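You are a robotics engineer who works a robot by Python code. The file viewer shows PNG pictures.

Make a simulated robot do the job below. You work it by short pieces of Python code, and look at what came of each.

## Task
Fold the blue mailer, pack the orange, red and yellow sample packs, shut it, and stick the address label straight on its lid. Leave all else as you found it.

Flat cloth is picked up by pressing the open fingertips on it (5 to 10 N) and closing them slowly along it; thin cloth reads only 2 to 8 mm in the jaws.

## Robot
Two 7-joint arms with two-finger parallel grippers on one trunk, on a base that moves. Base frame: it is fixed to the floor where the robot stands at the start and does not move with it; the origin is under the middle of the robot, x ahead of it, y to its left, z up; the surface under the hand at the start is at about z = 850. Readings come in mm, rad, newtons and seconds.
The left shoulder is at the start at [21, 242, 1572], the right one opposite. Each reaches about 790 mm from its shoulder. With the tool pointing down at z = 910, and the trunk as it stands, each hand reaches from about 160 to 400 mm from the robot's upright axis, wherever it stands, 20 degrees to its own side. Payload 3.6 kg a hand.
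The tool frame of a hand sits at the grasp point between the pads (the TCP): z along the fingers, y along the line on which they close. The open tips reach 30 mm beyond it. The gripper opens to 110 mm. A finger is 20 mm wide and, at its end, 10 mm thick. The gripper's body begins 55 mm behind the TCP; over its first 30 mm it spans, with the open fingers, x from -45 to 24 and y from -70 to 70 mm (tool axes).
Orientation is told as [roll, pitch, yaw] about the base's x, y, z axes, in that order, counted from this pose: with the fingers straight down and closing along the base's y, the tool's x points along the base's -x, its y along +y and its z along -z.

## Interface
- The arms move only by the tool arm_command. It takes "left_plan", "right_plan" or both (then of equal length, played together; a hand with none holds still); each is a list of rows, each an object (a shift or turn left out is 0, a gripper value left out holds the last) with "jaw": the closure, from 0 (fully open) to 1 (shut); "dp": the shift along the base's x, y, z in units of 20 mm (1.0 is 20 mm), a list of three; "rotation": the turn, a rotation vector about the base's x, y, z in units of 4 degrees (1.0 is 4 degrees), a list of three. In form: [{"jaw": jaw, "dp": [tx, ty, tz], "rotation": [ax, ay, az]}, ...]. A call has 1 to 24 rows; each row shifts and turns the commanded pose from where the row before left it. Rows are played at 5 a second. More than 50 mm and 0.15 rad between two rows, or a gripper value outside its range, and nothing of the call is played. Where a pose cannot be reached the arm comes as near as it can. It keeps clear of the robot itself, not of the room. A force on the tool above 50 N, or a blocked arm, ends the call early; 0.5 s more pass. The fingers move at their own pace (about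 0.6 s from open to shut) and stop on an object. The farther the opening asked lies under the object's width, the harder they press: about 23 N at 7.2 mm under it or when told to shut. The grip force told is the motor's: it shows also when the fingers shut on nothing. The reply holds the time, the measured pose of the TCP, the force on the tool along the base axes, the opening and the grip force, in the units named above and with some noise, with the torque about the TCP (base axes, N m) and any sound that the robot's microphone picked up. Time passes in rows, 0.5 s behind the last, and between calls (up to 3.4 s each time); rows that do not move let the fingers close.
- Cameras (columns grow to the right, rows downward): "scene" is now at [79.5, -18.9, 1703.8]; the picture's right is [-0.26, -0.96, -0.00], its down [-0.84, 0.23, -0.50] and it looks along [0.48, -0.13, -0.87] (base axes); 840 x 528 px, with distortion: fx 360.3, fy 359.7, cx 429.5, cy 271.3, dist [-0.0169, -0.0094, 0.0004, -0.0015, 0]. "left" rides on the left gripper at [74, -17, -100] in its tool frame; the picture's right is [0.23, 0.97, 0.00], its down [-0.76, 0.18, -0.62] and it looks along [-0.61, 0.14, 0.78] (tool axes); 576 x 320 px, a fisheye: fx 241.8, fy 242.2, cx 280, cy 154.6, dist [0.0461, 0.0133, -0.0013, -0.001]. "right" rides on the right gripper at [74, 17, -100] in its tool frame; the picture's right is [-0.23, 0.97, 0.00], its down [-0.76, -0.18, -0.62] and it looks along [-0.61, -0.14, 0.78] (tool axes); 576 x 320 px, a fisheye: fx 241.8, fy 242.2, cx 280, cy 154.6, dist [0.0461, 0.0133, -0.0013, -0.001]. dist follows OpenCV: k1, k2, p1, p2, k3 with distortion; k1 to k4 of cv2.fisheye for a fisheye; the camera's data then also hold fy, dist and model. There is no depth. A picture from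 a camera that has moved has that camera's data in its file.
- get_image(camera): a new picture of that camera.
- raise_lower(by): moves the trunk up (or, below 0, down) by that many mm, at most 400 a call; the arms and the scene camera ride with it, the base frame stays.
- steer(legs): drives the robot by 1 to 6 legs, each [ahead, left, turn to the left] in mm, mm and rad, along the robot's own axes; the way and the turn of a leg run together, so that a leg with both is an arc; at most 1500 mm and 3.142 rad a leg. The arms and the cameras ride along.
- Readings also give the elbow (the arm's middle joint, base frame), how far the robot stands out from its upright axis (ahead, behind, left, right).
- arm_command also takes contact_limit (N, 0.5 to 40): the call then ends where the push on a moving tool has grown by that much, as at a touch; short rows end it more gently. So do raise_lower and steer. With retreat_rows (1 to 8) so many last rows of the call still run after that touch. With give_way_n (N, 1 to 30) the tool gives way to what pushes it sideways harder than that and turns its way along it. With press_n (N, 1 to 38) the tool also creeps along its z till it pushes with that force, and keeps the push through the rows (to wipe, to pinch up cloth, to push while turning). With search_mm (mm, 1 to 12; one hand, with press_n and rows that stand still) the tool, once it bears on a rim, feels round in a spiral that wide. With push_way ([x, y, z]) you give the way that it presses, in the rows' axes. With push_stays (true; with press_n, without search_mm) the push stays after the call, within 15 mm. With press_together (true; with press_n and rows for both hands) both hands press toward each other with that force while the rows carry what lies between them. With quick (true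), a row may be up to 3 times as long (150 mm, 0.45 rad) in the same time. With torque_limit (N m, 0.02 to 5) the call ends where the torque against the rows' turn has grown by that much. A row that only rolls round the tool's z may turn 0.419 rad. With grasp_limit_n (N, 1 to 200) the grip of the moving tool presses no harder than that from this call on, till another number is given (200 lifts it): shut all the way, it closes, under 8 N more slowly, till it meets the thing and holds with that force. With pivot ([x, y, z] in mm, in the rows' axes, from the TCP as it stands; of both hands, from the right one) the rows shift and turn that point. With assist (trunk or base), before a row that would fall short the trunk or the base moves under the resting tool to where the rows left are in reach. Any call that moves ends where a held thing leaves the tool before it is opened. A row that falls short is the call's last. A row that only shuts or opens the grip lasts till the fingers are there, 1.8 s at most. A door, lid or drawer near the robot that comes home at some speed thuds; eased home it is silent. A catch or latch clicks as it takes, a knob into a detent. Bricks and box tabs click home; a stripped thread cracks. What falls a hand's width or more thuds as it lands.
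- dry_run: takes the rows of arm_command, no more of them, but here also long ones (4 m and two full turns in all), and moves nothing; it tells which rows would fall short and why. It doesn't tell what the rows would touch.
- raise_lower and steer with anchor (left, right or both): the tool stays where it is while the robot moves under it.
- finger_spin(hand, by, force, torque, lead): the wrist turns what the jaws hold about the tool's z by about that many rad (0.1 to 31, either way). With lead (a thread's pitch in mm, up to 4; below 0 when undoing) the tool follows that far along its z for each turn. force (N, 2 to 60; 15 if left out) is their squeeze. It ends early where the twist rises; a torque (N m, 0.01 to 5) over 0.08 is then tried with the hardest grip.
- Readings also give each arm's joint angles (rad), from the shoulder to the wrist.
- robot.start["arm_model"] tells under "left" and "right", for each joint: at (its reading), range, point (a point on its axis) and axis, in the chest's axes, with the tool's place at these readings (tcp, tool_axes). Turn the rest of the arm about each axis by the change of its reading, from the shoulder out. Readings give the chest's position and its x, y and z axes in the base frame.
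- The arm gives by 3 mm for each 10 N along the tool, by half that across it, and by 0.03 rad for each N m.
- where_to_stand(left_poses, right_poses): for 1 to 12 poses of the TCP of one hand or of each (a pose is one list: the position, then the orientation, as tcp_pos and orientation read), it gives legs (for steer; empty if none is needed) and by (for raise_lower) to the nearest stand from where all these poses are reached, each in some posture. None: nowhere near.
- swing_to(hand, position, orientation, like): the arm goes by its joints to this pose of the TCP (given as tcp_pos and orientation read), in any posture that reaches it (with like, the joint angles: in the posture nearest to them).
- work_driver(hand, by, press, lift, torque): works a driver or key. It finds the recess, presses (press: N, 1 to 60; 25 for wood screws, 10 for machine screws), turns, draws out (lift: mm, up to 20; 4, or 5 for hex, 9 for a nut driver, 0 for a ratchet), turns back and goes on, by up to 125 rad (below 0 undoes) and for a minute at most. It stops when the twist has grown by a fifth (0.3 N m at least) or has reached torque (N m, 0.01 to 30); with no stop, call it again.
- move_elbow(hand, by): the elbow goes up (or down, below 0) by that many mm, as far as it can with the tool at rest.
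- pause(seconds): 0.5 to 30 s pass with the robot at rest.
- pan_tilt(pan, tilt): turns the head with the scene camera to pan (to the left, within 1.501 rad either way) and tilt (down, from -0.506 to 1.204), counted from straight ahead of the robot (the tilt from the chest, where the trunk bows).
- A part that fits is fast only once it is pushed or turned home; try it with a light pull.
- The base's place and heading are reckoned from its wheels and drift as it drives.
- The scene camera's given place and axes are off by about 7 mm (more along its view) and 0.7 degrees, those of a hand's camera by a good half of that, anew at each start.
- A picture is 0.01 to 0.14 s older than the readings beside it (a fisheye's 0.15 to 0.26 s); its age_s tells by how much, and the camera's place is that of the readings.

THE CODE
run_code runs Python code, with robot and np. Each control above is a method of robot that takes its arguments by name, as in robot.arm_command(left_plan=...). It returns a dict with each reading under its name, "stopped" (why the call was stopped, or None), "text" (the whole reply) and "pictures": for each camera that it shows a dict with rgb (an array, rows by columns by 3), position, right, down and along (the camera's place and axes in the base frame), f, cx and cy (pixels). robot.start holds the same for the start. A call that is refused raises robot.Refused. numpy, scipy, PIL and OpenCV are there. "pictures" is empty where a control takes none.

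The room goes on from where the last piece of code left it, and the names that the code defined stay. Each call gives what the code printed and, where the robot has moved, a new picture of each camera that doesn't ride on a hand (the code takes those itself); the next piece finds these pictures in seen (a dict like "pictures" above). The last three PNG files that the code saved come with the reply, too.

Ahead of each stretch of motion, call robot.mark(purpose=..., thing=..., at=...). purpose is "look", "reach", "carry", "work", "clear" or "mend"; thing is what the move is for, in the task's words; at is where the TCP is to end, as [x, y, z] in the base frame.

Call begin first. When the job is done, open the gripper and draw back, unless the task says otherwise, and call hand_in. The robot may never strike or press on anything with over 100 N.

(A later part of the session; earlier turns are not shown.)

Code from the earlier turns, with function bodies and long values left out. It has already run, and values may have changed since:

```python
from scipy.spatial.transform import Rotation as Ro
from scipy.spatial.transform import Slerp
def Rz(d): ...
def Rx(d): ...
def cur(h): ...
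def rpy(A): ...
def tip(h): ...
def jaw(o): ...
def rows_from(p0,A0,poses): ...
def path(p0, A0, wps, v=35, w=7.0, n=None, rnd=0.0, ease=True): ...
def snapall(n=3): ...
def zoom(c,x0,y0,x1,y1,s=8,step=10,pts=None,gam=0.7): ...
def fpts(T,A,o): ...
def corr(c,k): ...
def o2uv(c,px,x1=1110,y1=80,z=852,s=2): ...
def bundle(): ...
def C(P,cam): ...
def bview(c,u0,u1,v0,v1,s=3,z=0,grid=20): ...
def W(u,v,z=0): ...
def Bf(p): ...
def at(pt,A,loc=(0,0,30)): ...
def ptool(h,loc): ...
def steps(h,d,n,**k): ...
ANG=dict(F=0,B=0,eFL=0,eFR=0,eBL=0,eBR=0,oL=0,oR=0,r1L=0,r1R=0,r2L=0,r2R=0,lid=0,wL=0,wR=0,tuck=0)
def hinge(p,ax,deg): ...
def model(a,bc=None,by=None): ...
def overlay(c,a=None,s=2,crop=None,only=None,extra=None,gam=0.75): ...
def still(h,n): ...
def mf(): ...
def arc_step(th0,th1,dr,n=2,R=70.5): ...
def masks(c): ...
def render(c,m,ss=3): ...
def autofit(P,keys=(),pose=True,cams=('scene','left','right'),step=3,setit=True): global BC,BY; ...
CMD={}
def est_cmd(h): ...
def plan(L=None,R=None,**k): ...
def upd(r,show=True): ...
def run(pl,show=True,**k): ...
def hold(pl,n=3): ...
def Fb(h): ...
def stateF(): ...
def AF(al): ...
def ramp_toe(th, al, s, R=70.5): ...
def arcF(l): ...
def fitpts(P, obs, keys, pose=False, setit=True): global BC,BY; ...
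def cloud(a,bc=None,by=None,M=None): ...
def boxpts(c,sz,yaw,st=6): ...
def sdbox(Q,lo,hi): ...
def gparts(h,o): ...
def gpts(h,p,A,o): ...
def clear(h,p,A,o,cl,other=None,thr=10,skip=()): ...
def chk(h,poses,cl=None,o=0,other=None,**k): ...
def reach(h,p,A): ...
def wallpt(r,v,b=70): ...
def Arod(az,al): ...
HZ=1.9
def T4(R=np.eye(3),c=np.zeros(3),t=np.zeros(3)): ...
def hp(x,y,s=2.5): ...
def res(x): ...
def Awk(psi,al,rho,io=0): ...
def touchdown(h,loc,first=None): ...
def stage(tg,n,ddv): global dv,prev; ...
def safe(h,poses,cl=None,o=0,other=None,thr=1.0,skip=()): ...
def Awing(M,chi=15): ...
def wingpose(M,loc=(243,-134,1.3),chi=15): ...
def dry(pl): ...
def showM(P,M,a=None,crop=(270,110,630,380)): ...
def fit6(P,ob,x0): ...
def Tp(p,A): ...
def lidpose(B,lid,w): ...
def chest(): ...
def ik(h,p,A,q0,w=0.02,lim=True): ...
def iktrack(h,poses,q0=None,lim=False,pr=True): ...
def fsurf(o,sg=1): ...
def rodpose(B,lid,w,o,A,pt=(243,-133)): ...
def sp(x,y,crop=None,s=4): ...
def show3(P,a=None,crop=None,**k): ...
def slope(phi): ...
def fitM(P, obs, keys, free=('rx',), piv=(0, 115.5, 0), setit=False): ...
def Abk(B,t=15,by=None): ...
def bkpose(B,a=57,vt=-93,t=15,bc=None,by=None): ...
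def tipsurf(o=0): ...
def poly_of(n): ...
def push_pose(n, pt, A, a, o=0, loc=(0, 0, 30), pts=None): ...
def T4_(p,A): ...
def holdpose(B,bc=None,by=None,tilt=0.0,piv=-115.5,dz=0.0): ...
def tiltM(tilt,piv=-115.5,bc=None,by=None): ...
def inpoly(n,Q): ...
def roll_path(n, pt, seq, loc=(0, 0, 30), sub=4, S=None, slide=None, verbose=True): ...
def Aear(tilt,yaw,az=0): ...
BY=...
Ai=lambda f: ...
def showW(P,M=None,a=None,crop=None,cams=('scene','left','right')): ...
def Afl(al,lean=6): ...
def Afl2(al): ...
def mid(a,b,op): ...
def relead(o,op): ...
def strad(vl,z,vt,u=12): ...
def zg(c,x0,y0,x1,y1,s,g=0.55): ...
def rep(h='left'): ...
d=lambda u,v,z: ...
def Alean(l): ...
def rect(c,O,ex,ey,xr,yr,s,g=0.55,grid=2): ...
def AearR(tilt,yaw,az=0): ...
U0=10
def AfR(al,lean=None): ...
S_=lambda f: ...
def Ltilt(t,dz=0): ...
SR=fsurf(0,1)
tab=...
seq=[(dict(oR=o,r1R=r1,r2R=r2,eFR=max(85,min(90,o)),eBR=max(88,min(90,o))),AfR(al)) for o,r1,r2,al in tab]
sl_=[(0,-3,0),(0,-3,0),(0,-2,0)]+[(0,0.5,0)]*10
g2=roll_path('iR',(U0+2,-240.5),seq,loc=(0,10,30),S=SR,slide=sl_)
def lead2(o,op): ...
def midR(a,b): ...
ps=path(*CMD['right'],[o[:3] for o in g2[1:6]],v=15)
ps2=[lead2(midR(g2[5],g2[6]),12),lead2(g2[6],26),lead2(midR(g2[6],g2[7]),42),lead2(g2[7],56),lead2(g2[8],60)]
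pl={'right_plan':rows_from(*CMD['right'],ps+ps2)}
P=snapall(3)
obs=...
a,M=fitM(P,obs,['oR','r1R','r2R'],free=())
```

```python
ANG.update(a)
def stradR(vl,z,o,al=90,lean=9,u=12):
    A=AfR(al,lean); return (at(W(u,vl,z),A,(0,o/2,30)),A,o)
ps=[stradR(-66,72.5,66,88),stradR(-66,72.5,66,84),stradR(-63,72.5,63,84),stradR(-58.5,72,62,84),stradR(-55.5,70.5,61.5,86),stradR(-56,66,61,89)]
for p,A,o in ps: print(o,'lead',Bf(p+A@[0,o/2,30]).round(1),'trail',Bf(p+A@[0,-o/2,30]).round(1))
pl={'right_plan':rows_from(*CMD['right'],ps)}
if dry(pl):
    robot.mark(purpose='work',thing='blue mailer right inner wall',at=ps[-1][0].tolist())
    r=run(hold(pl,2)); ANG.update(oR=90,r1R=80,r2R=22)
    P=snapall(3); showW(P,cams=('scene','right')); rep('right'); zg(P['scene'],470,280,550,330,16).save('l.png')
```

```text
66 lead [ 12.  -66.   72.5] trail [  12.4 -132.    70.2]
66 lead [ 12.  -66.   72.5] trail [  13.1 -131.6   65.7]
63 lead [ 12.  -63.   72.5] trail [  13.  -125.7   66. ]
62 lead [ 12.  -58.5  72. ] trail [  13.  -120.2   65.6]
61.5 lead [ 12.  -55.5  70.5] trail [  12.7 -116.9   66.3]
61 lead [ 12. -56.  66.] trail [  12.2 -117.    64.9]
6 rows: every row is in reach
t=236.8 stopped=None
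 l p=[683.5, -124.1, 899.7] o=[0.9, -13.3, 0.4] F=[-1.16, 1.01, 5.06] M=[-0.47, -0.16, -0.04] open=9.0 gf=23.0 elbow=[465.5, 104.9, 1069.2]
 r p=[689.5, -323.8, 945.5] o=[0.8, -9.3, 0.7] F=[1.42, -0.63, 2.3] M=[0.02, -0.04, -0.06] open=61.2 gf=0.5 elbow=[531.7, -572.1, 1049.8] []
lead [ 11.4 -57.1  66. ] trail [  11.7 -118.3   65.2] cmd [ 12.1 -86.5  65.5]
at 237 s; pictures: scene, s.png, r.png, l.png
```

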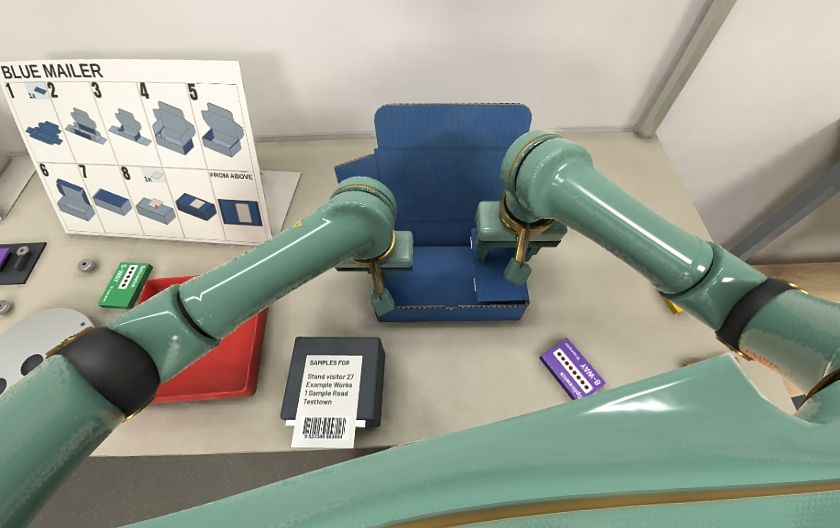

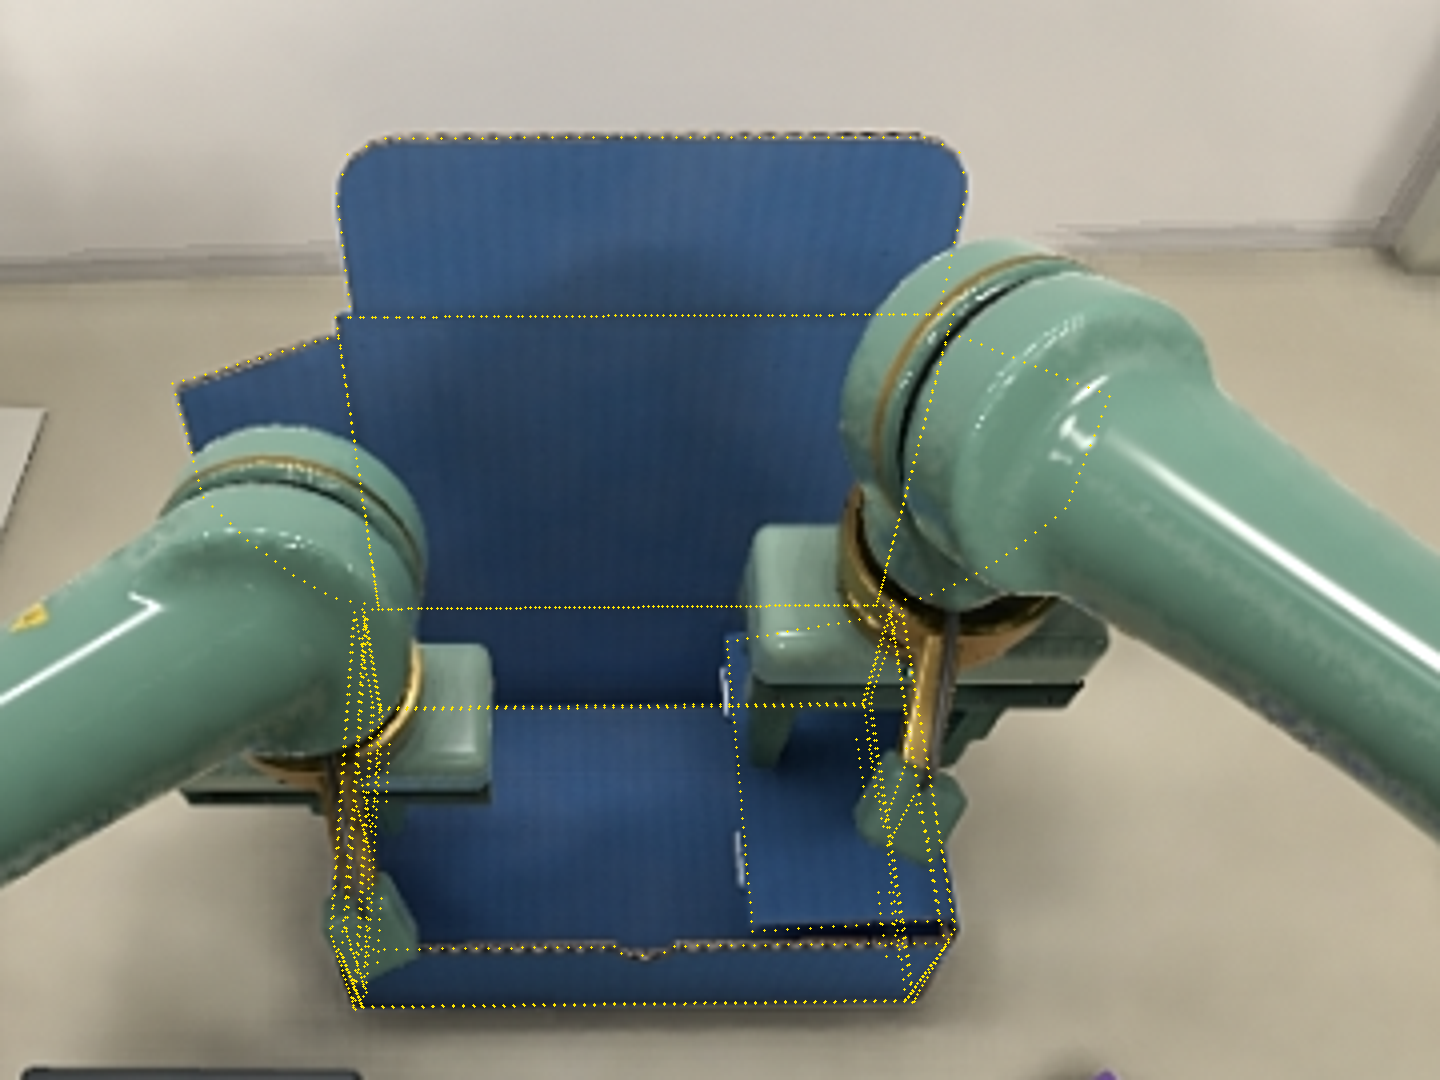

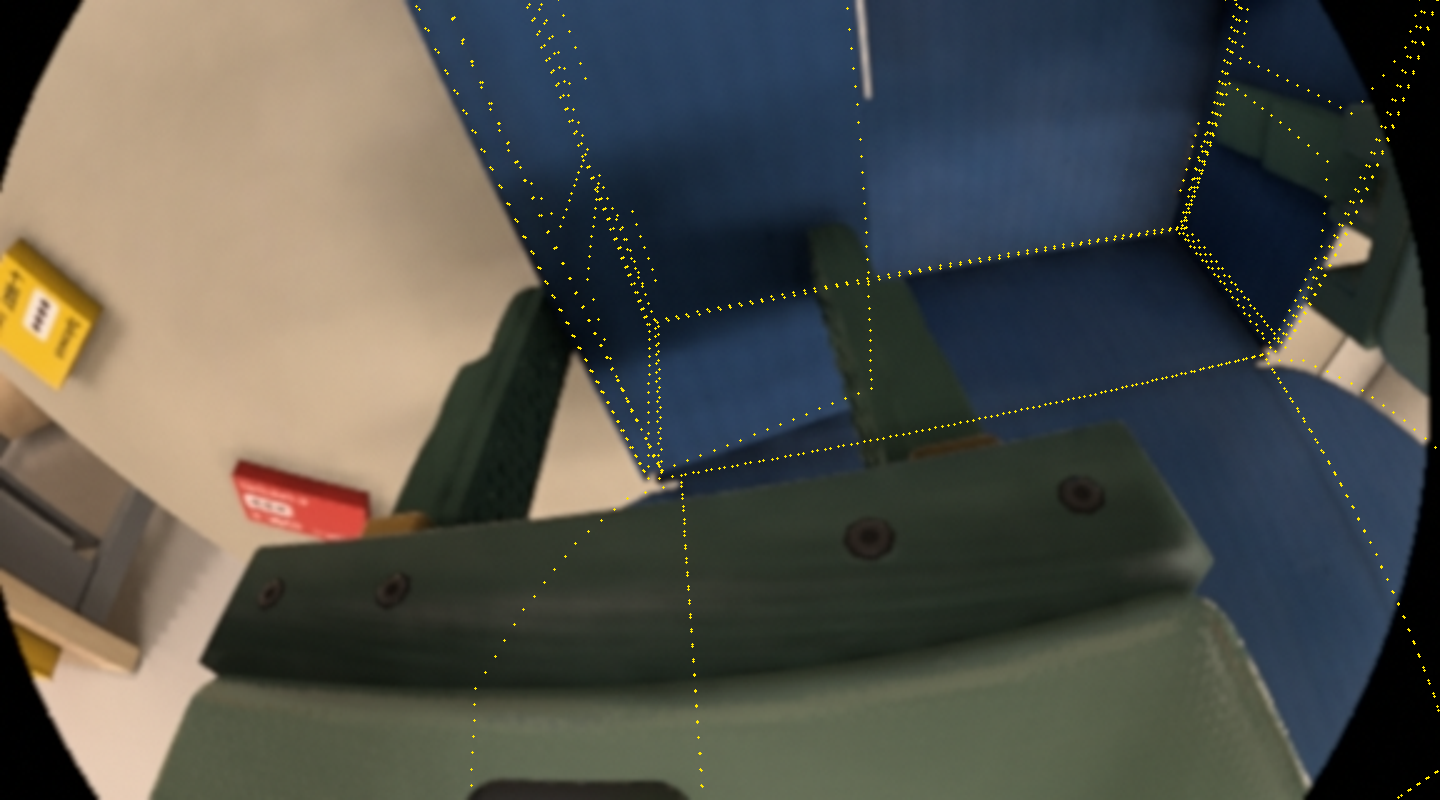

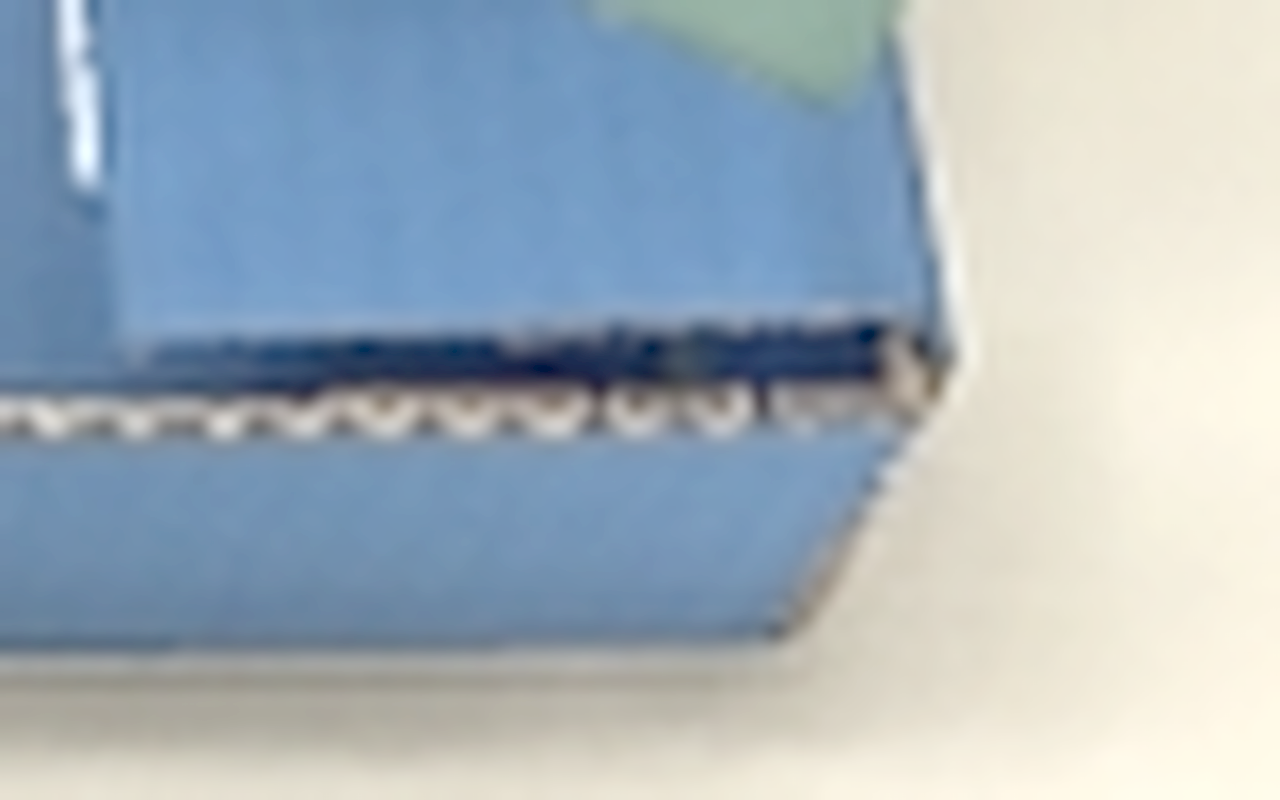

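```python
VT=-116.0
tb=[(-58.5,57.5),(-62,49.5),(-65.8,43.3),(-70.5,38),(-76,33),(-82.5,28.5),(-89,25),(-95.5,22.5),(-101,21)]
ps=[stradR(vl,z,vl-VT,90,9+max(0,i-3)*1.5) for i,(vl,z) in enumerate(tb)]
pl={'right_plan':rows_from(*CMD['right'],ps)}
if dry(pl):
    r=run(hold(pl,2)); ANG.update(oR=90,r1R=80,r2R=92)
    P=snapall(4); showW(P,cams=('scene','right')); rep('right'); zg(P['right'],190,0,350,130,8).save('l.png')
```

```text
9 rows: every row is in reach
t=239.1 stopped=None
 l p=[681.9, -121.6, 899.3] o=[1.0, -13.2, 0.1] F=[0.46, 5.44, 5.69] M=[-0.55, 0.0, 0.04] open=9.0 gf=23.5 elbow=[465.5, 104.9, 1069.2]
 r p=[685.4, -339.8, 907.5] o=[1.1, -16.7, 0.6] F=[1.92, 3.54, 18.11] M=[0.63, 0.19, 0.03] open=21.2 gf=20.2 elbow=[493.3, -594.3, 1042.1] []
lead [ 11.  -92.9  28.7] trail [  11.1 -114.1   28.3] cmd [  12.  -108.5   21. ]
at 239 s; pictures: scene, s.png, r.png, l.png
```

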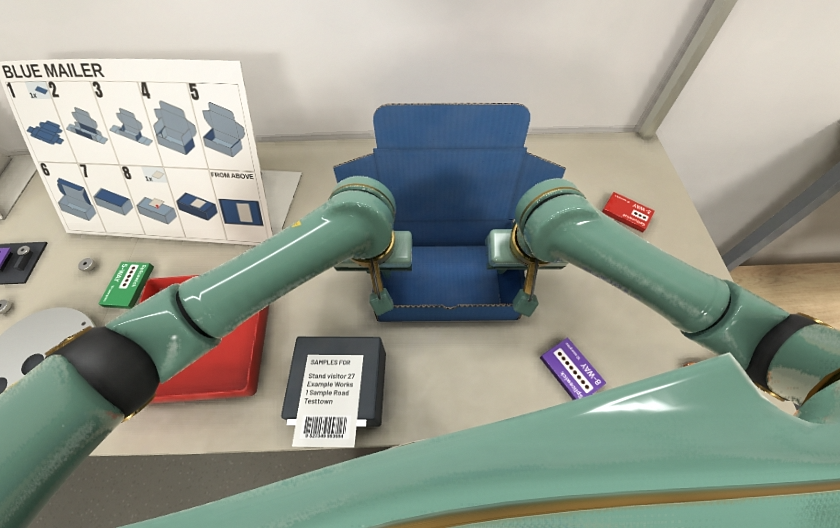

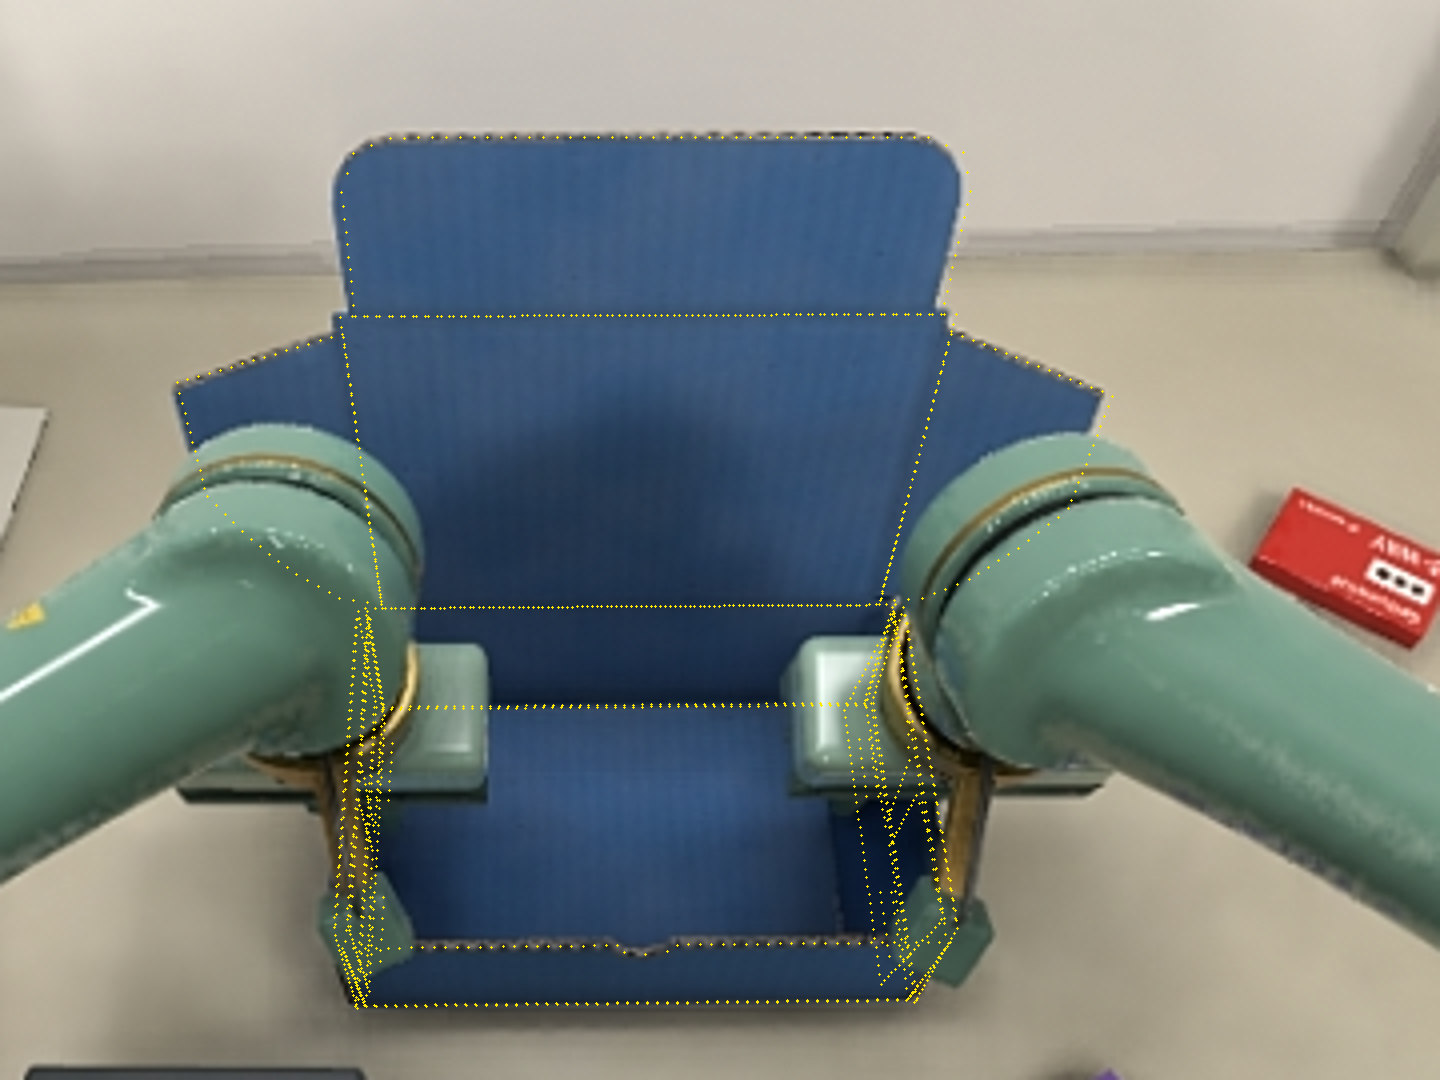

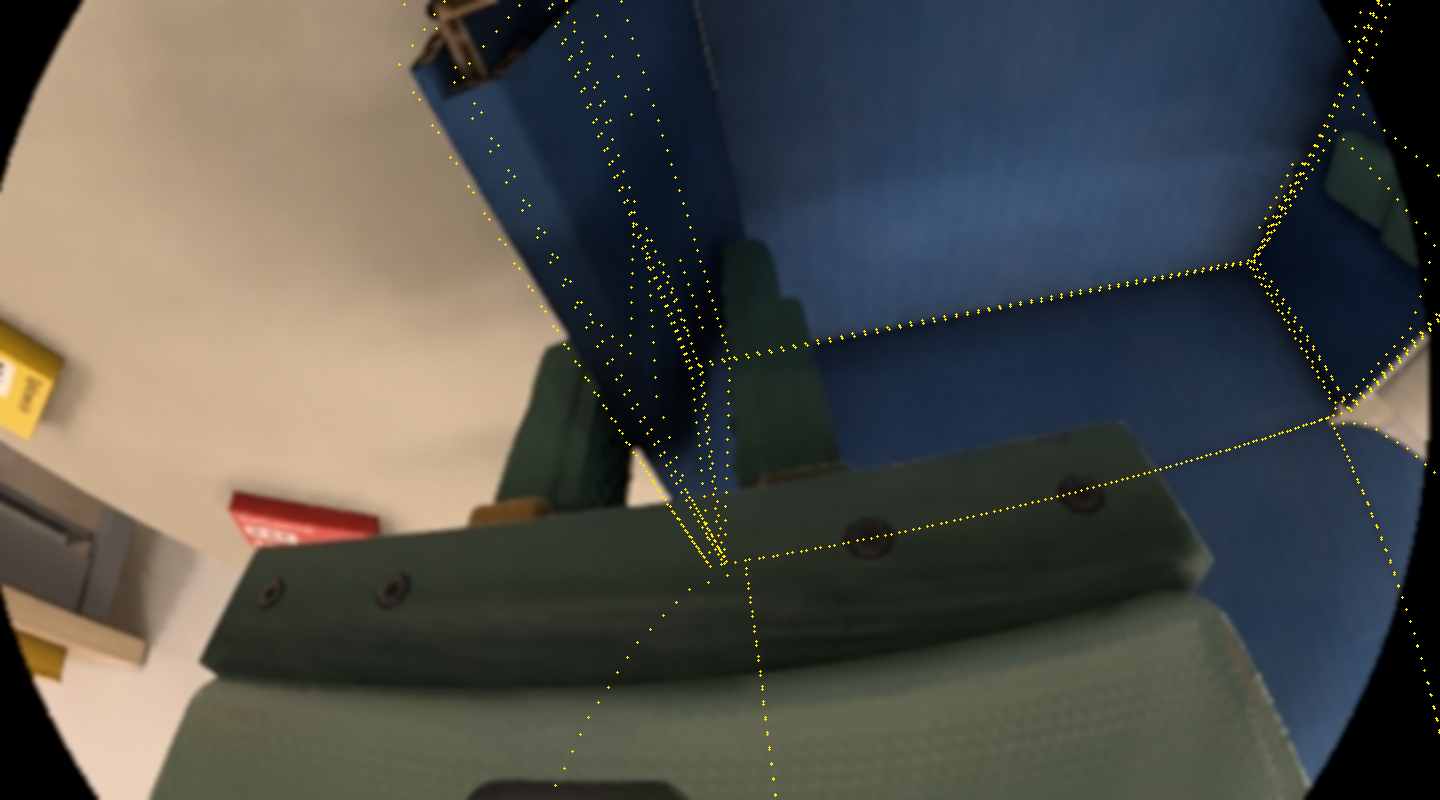

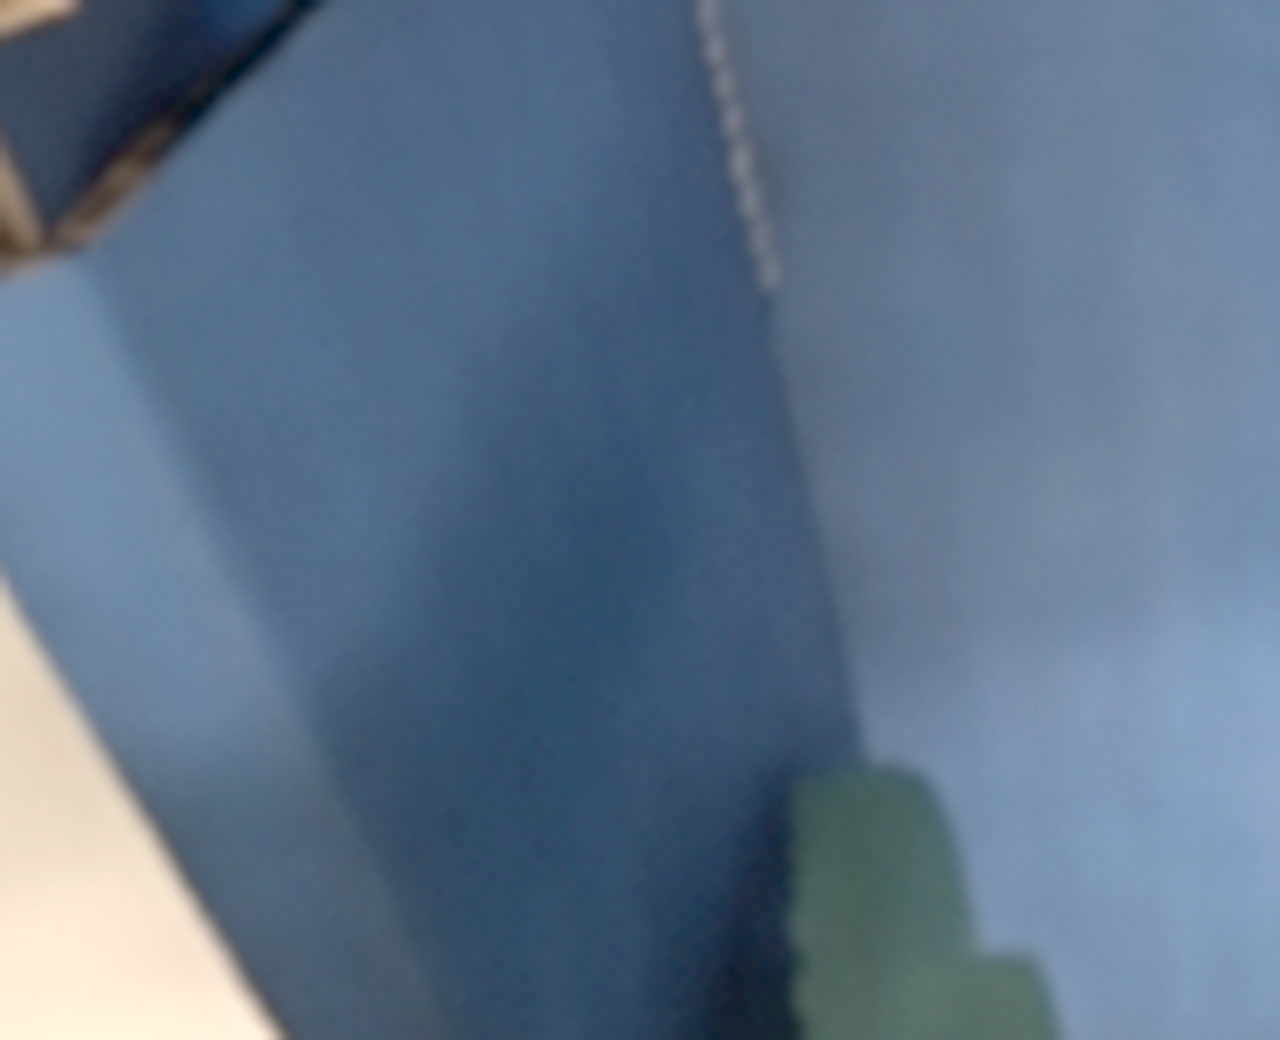

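```python
P=snapall(10)
obs=[('right',hp(700,0),'iR',(-68,-262),(68,-262)),('right',hp(720,100),'iR',(-68,-262),(68,-262)),('right',hp(744,235),'iR',(-68,-262),(68,-262)),
('scene',sp(833,830),'iR',(-68,-262),(68,-262)),('scene',sp(839,930),'iR',(-68,-262),(68,-262)),
('right',hp(492,80),'rR',(-71,-193)),('right',hp(575,215),'rR',(-71,-193),(71,-193)),('right',hp(416,68),'oR',(-74.5,-187)),('right',hp(566,340),'oR',(-74.5,-187),(74.5,-187)),
('scene',sp(333,313),'lid',(289,105)),('scene',sp(946,312),'lid',(289,-105)),('scene',sp(643,951),'F',(-134,0))]
ANG.update(r1R=80,r2R=80)
a,M=fitM(P,obs,['oR','r1R','r2R'],free=('tu','tv'))
model(a)
for n,q in(('oR',(0,-187)),('rR',(0,-193)),('iR',(0,-262)),('iR',(0,-265))): print(n,Bf((M@model.TM[n]@[*q,HZ,1])[:3]).round(1))
c=C(P,'right'); rect(c,W(-71,0,0),Rz(BY)@[0,-1,0],np.array([0,0,1.]),(90,126),(56,86),32).save('s.png')
zg(P['right'],140,0,320,120,8).save('r.png'); zg(P['left'],0,20,140,220,6).save('l.png')
```

```text
fit {'tu': 1.3, 'tv': 2.4} {'oR': 89.8, 'r1R': 96.5, 'r2R': 66.0} [-1.3 -0.2  1.9  1.1 -0.3 -0.7 -1.2 -6.   1.3  0.9  2.9  0.2  0.   0.6
 -0.3 -0.9  0.6]
oR [   1.3 -113.3   73.4]
rR [   1.3 -107.3   72.7]
iR [  1.3 -86.4   7. ]
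iR [  1.3 -85.5   4.1]
at 239 s; pictures: s.png, r.png, l.png
```

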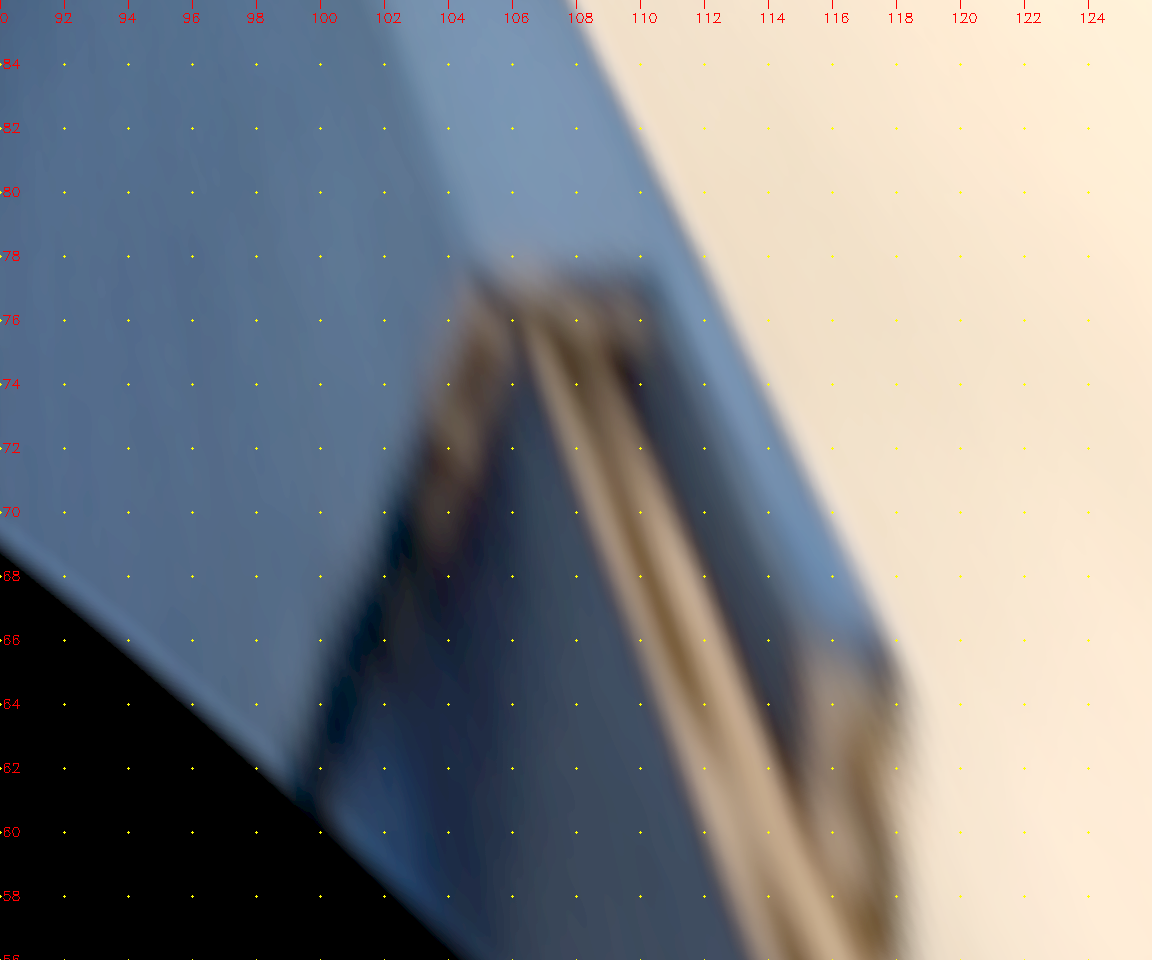

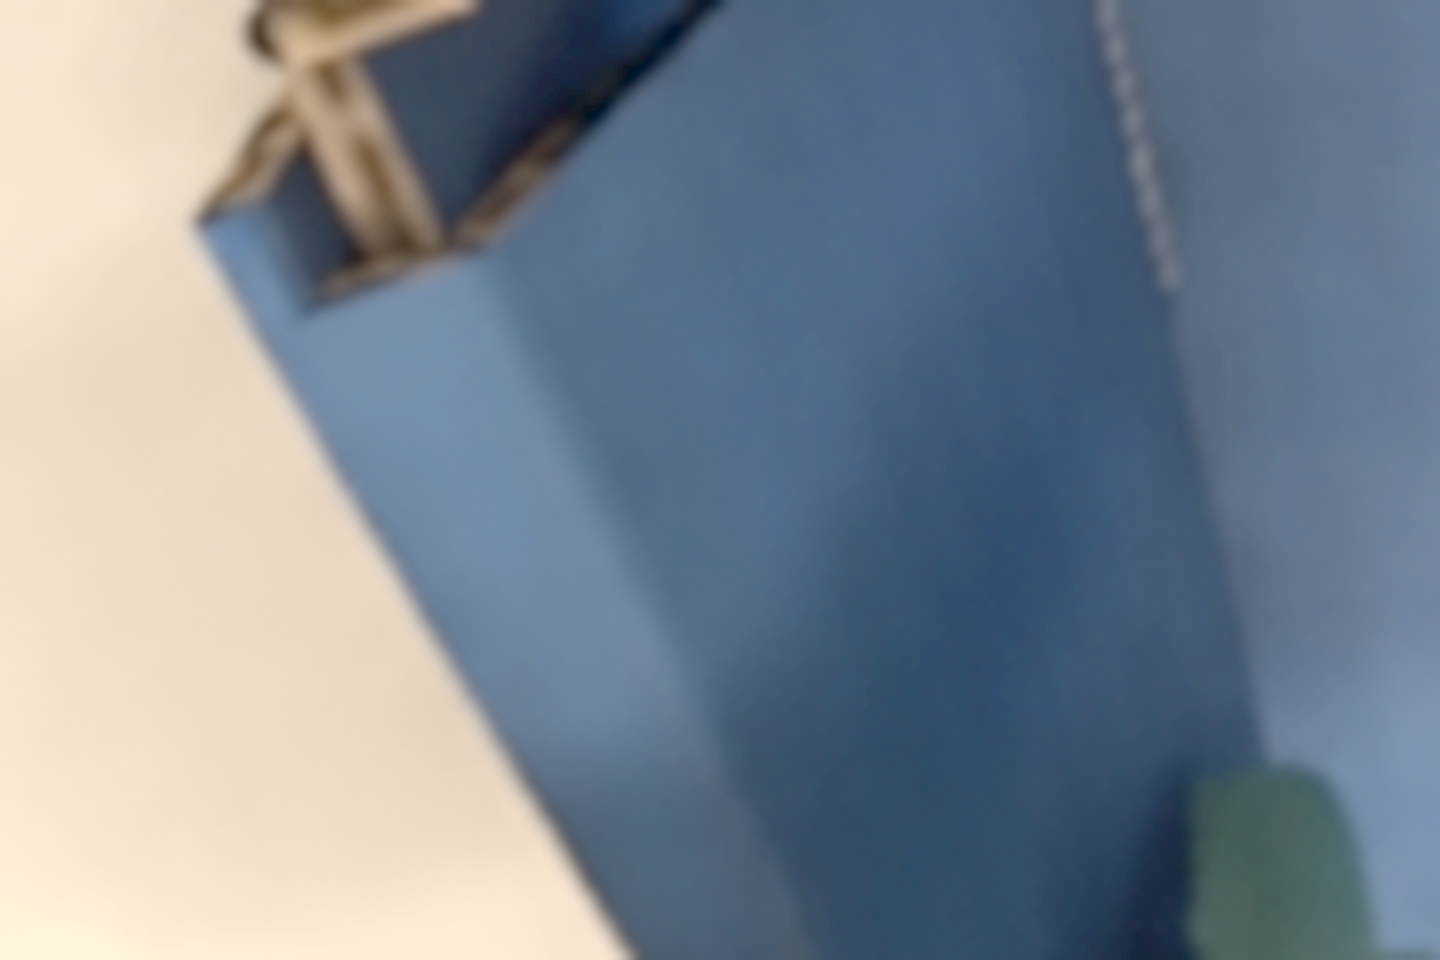

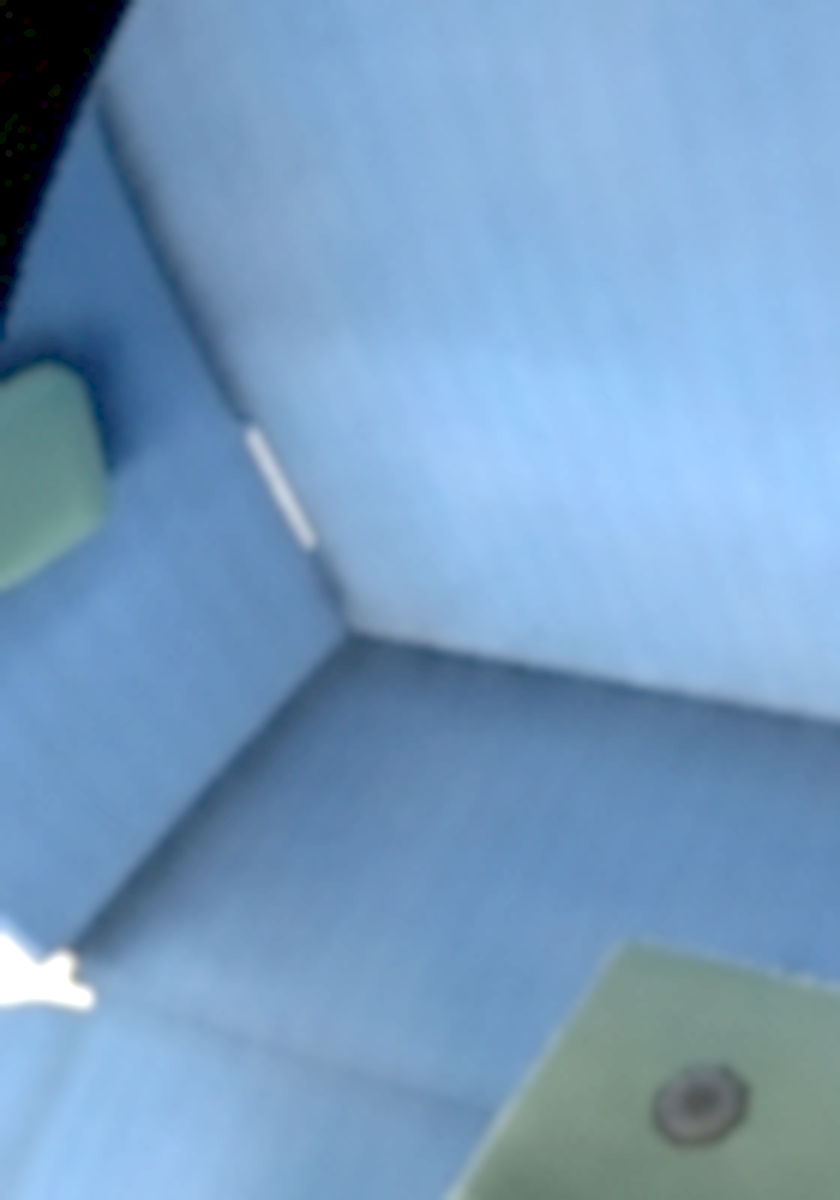

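```python
pl={'right_plan':[{'dp':d(0,0,5)},{'dp':d(0,-0.5,4),'jaw':jaw(11)},{'dp':d(0,-1.2,0.5)},{'dp':d(0,-1.3,0),'jaw':jaw(5)}]}
r=run(hold(pl,4)); rep('right'); print(Fb('right'),Fb('left'))
P=snapall(6); zg(P['right'],140,0,320,120,8).save('r.png'); zg(P['left'],0,20,140,220,5).save('l.png')
```

```text
t=240.8 stopped=None
 l p=[682.9, -124.3, 900.0] o=[1.0, -13.3, 0.0] F=[0.41, 0.03, 5.32] M=[-0.49, -0.13, 0.03] open=9.0 gf=22.8 elbow=[466.5, 103.8, 1067.3]
 r p=[687.6, -346.7, 908.8] o=[0.1, -16.4, 0.7] F=[-0.14, -1.46, 0.34] M=[0.27, 0.24, 0.02] open=12.5 gf=14.3 elbow=[489.1, -593.1, 1037.9] []
lead [  13.  -104.7   29.7] trail [  13.1 -117.2   29.7] cmd [  12.  -111.5   30.5]
[-0.154176   -1.45857114  0.34      ] [0.41027208 0.0260158  5.32      ]
at 241 s; pictures: scene, r.png, l.png
```

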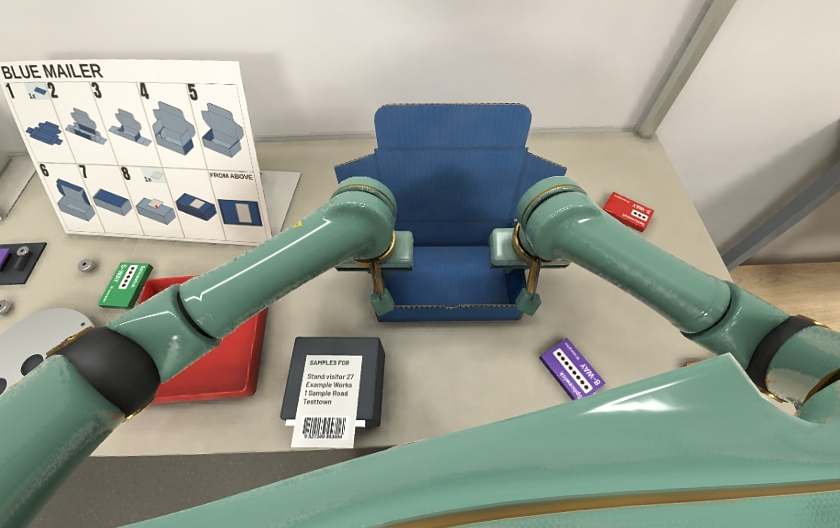

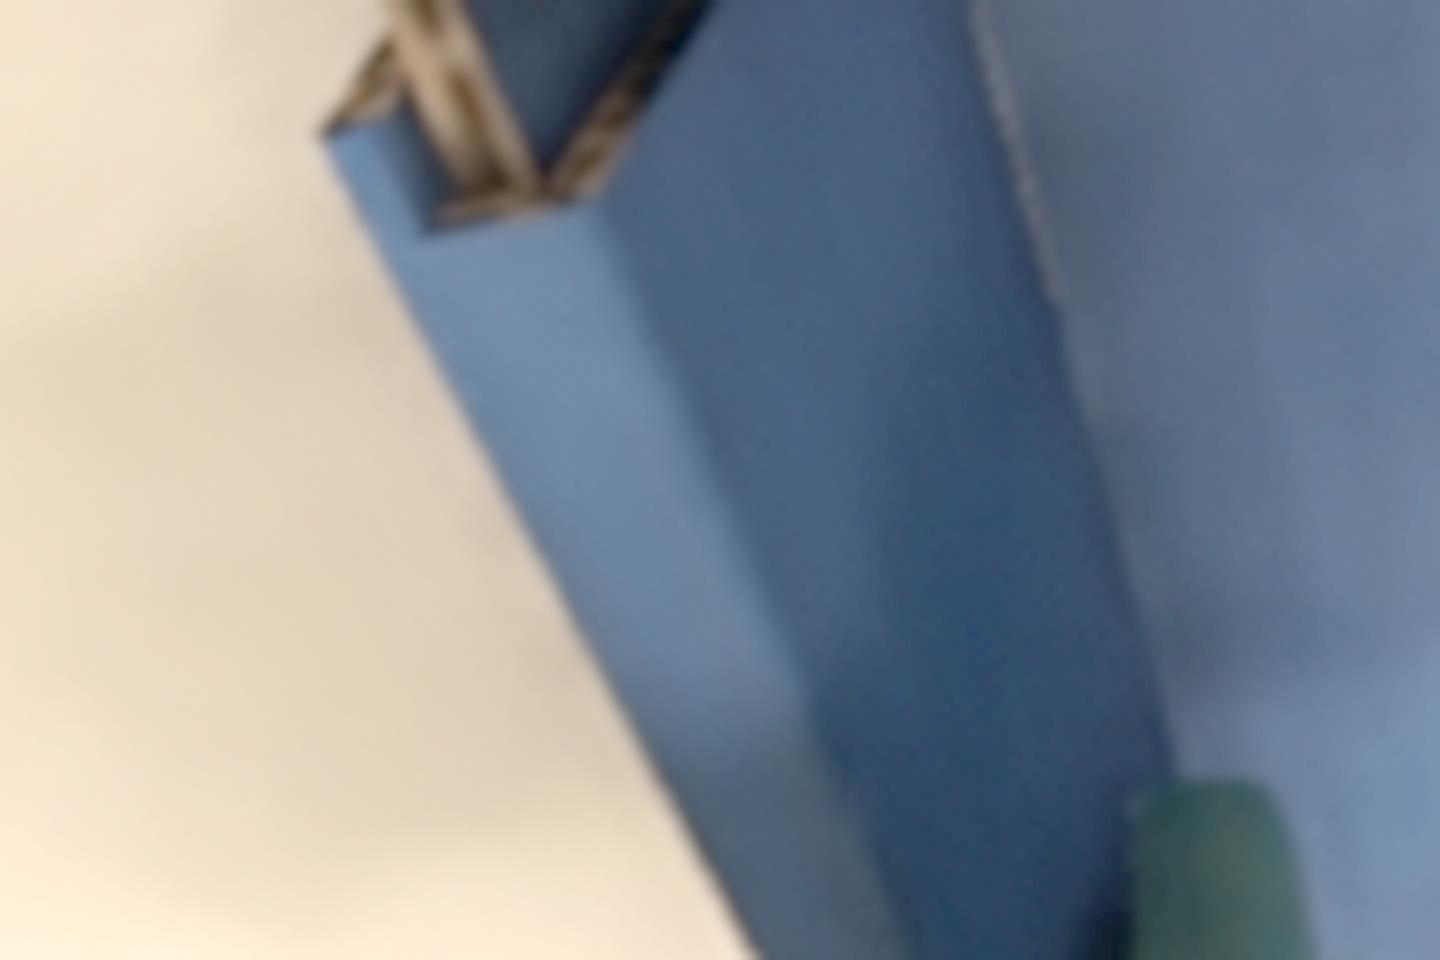

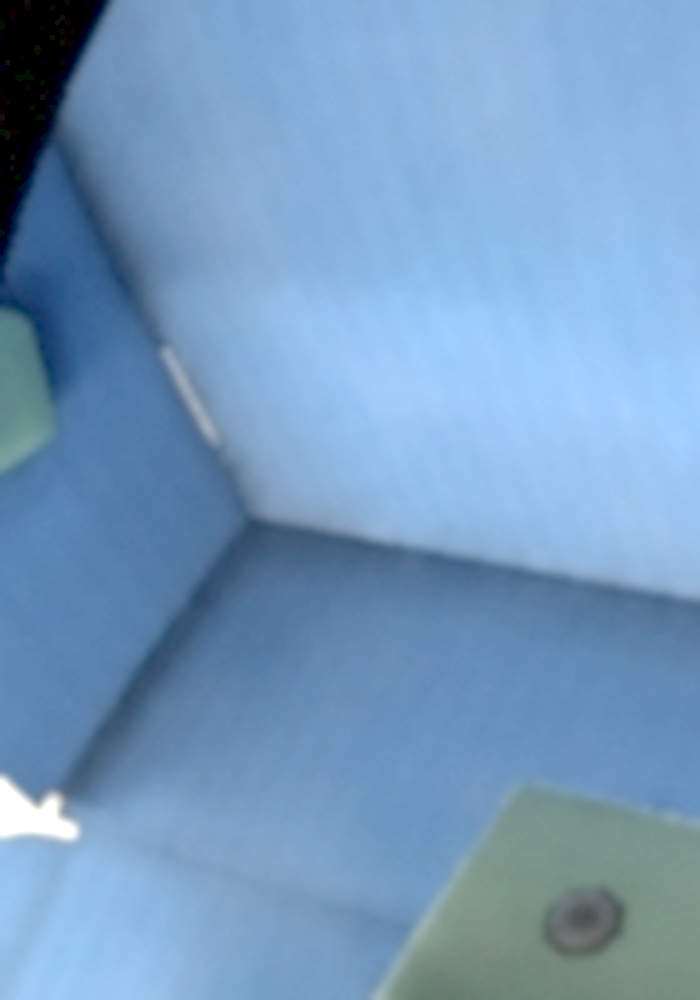

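```python
pl={'right_plan':[{'dp':d(0,-1.0,0),'jaw':1.0}]}
r=run(hold(pl,6)); rep('right'); print(Fb('right'),Fb('left'))
P=snapall(6); zg(P['right'],140,0,320,120,8).save('r.png'); zg(P['left'],0,20,140,220,5).save('l.png')
```

```text
t=242.4 stopped=None
 l p=[683.0, -123.9, 900.0] o=[1.0, -13.3, 0.1] F=[0.68, 1.92, 5.61] M=[-0.49, 0.21, 0.06] open=9.0 gf=23.3 elbow=[465.7, 101.0, 1068.2]
 r p=[685.9, -348.4, 909.3] o=[-0.3, -16.7, 0.9] F=[-0.45, -2.7, 0.83] M=[-0.06, 0.21, 0.0] open=8.5 gf=22.8 elbow=[487.8, -595.8, 1035.5] []
lead [  11.5 -108.6   30.2] trail [  11.5 -117.1   30.3] cmd [  12.  -112.5   30.5]
[-0.47620687 -2.69550125  0.83      ] [0.69861901 1.91330381 5.61      ]
at 242 s; pictures: scene, r.png, l.png
```

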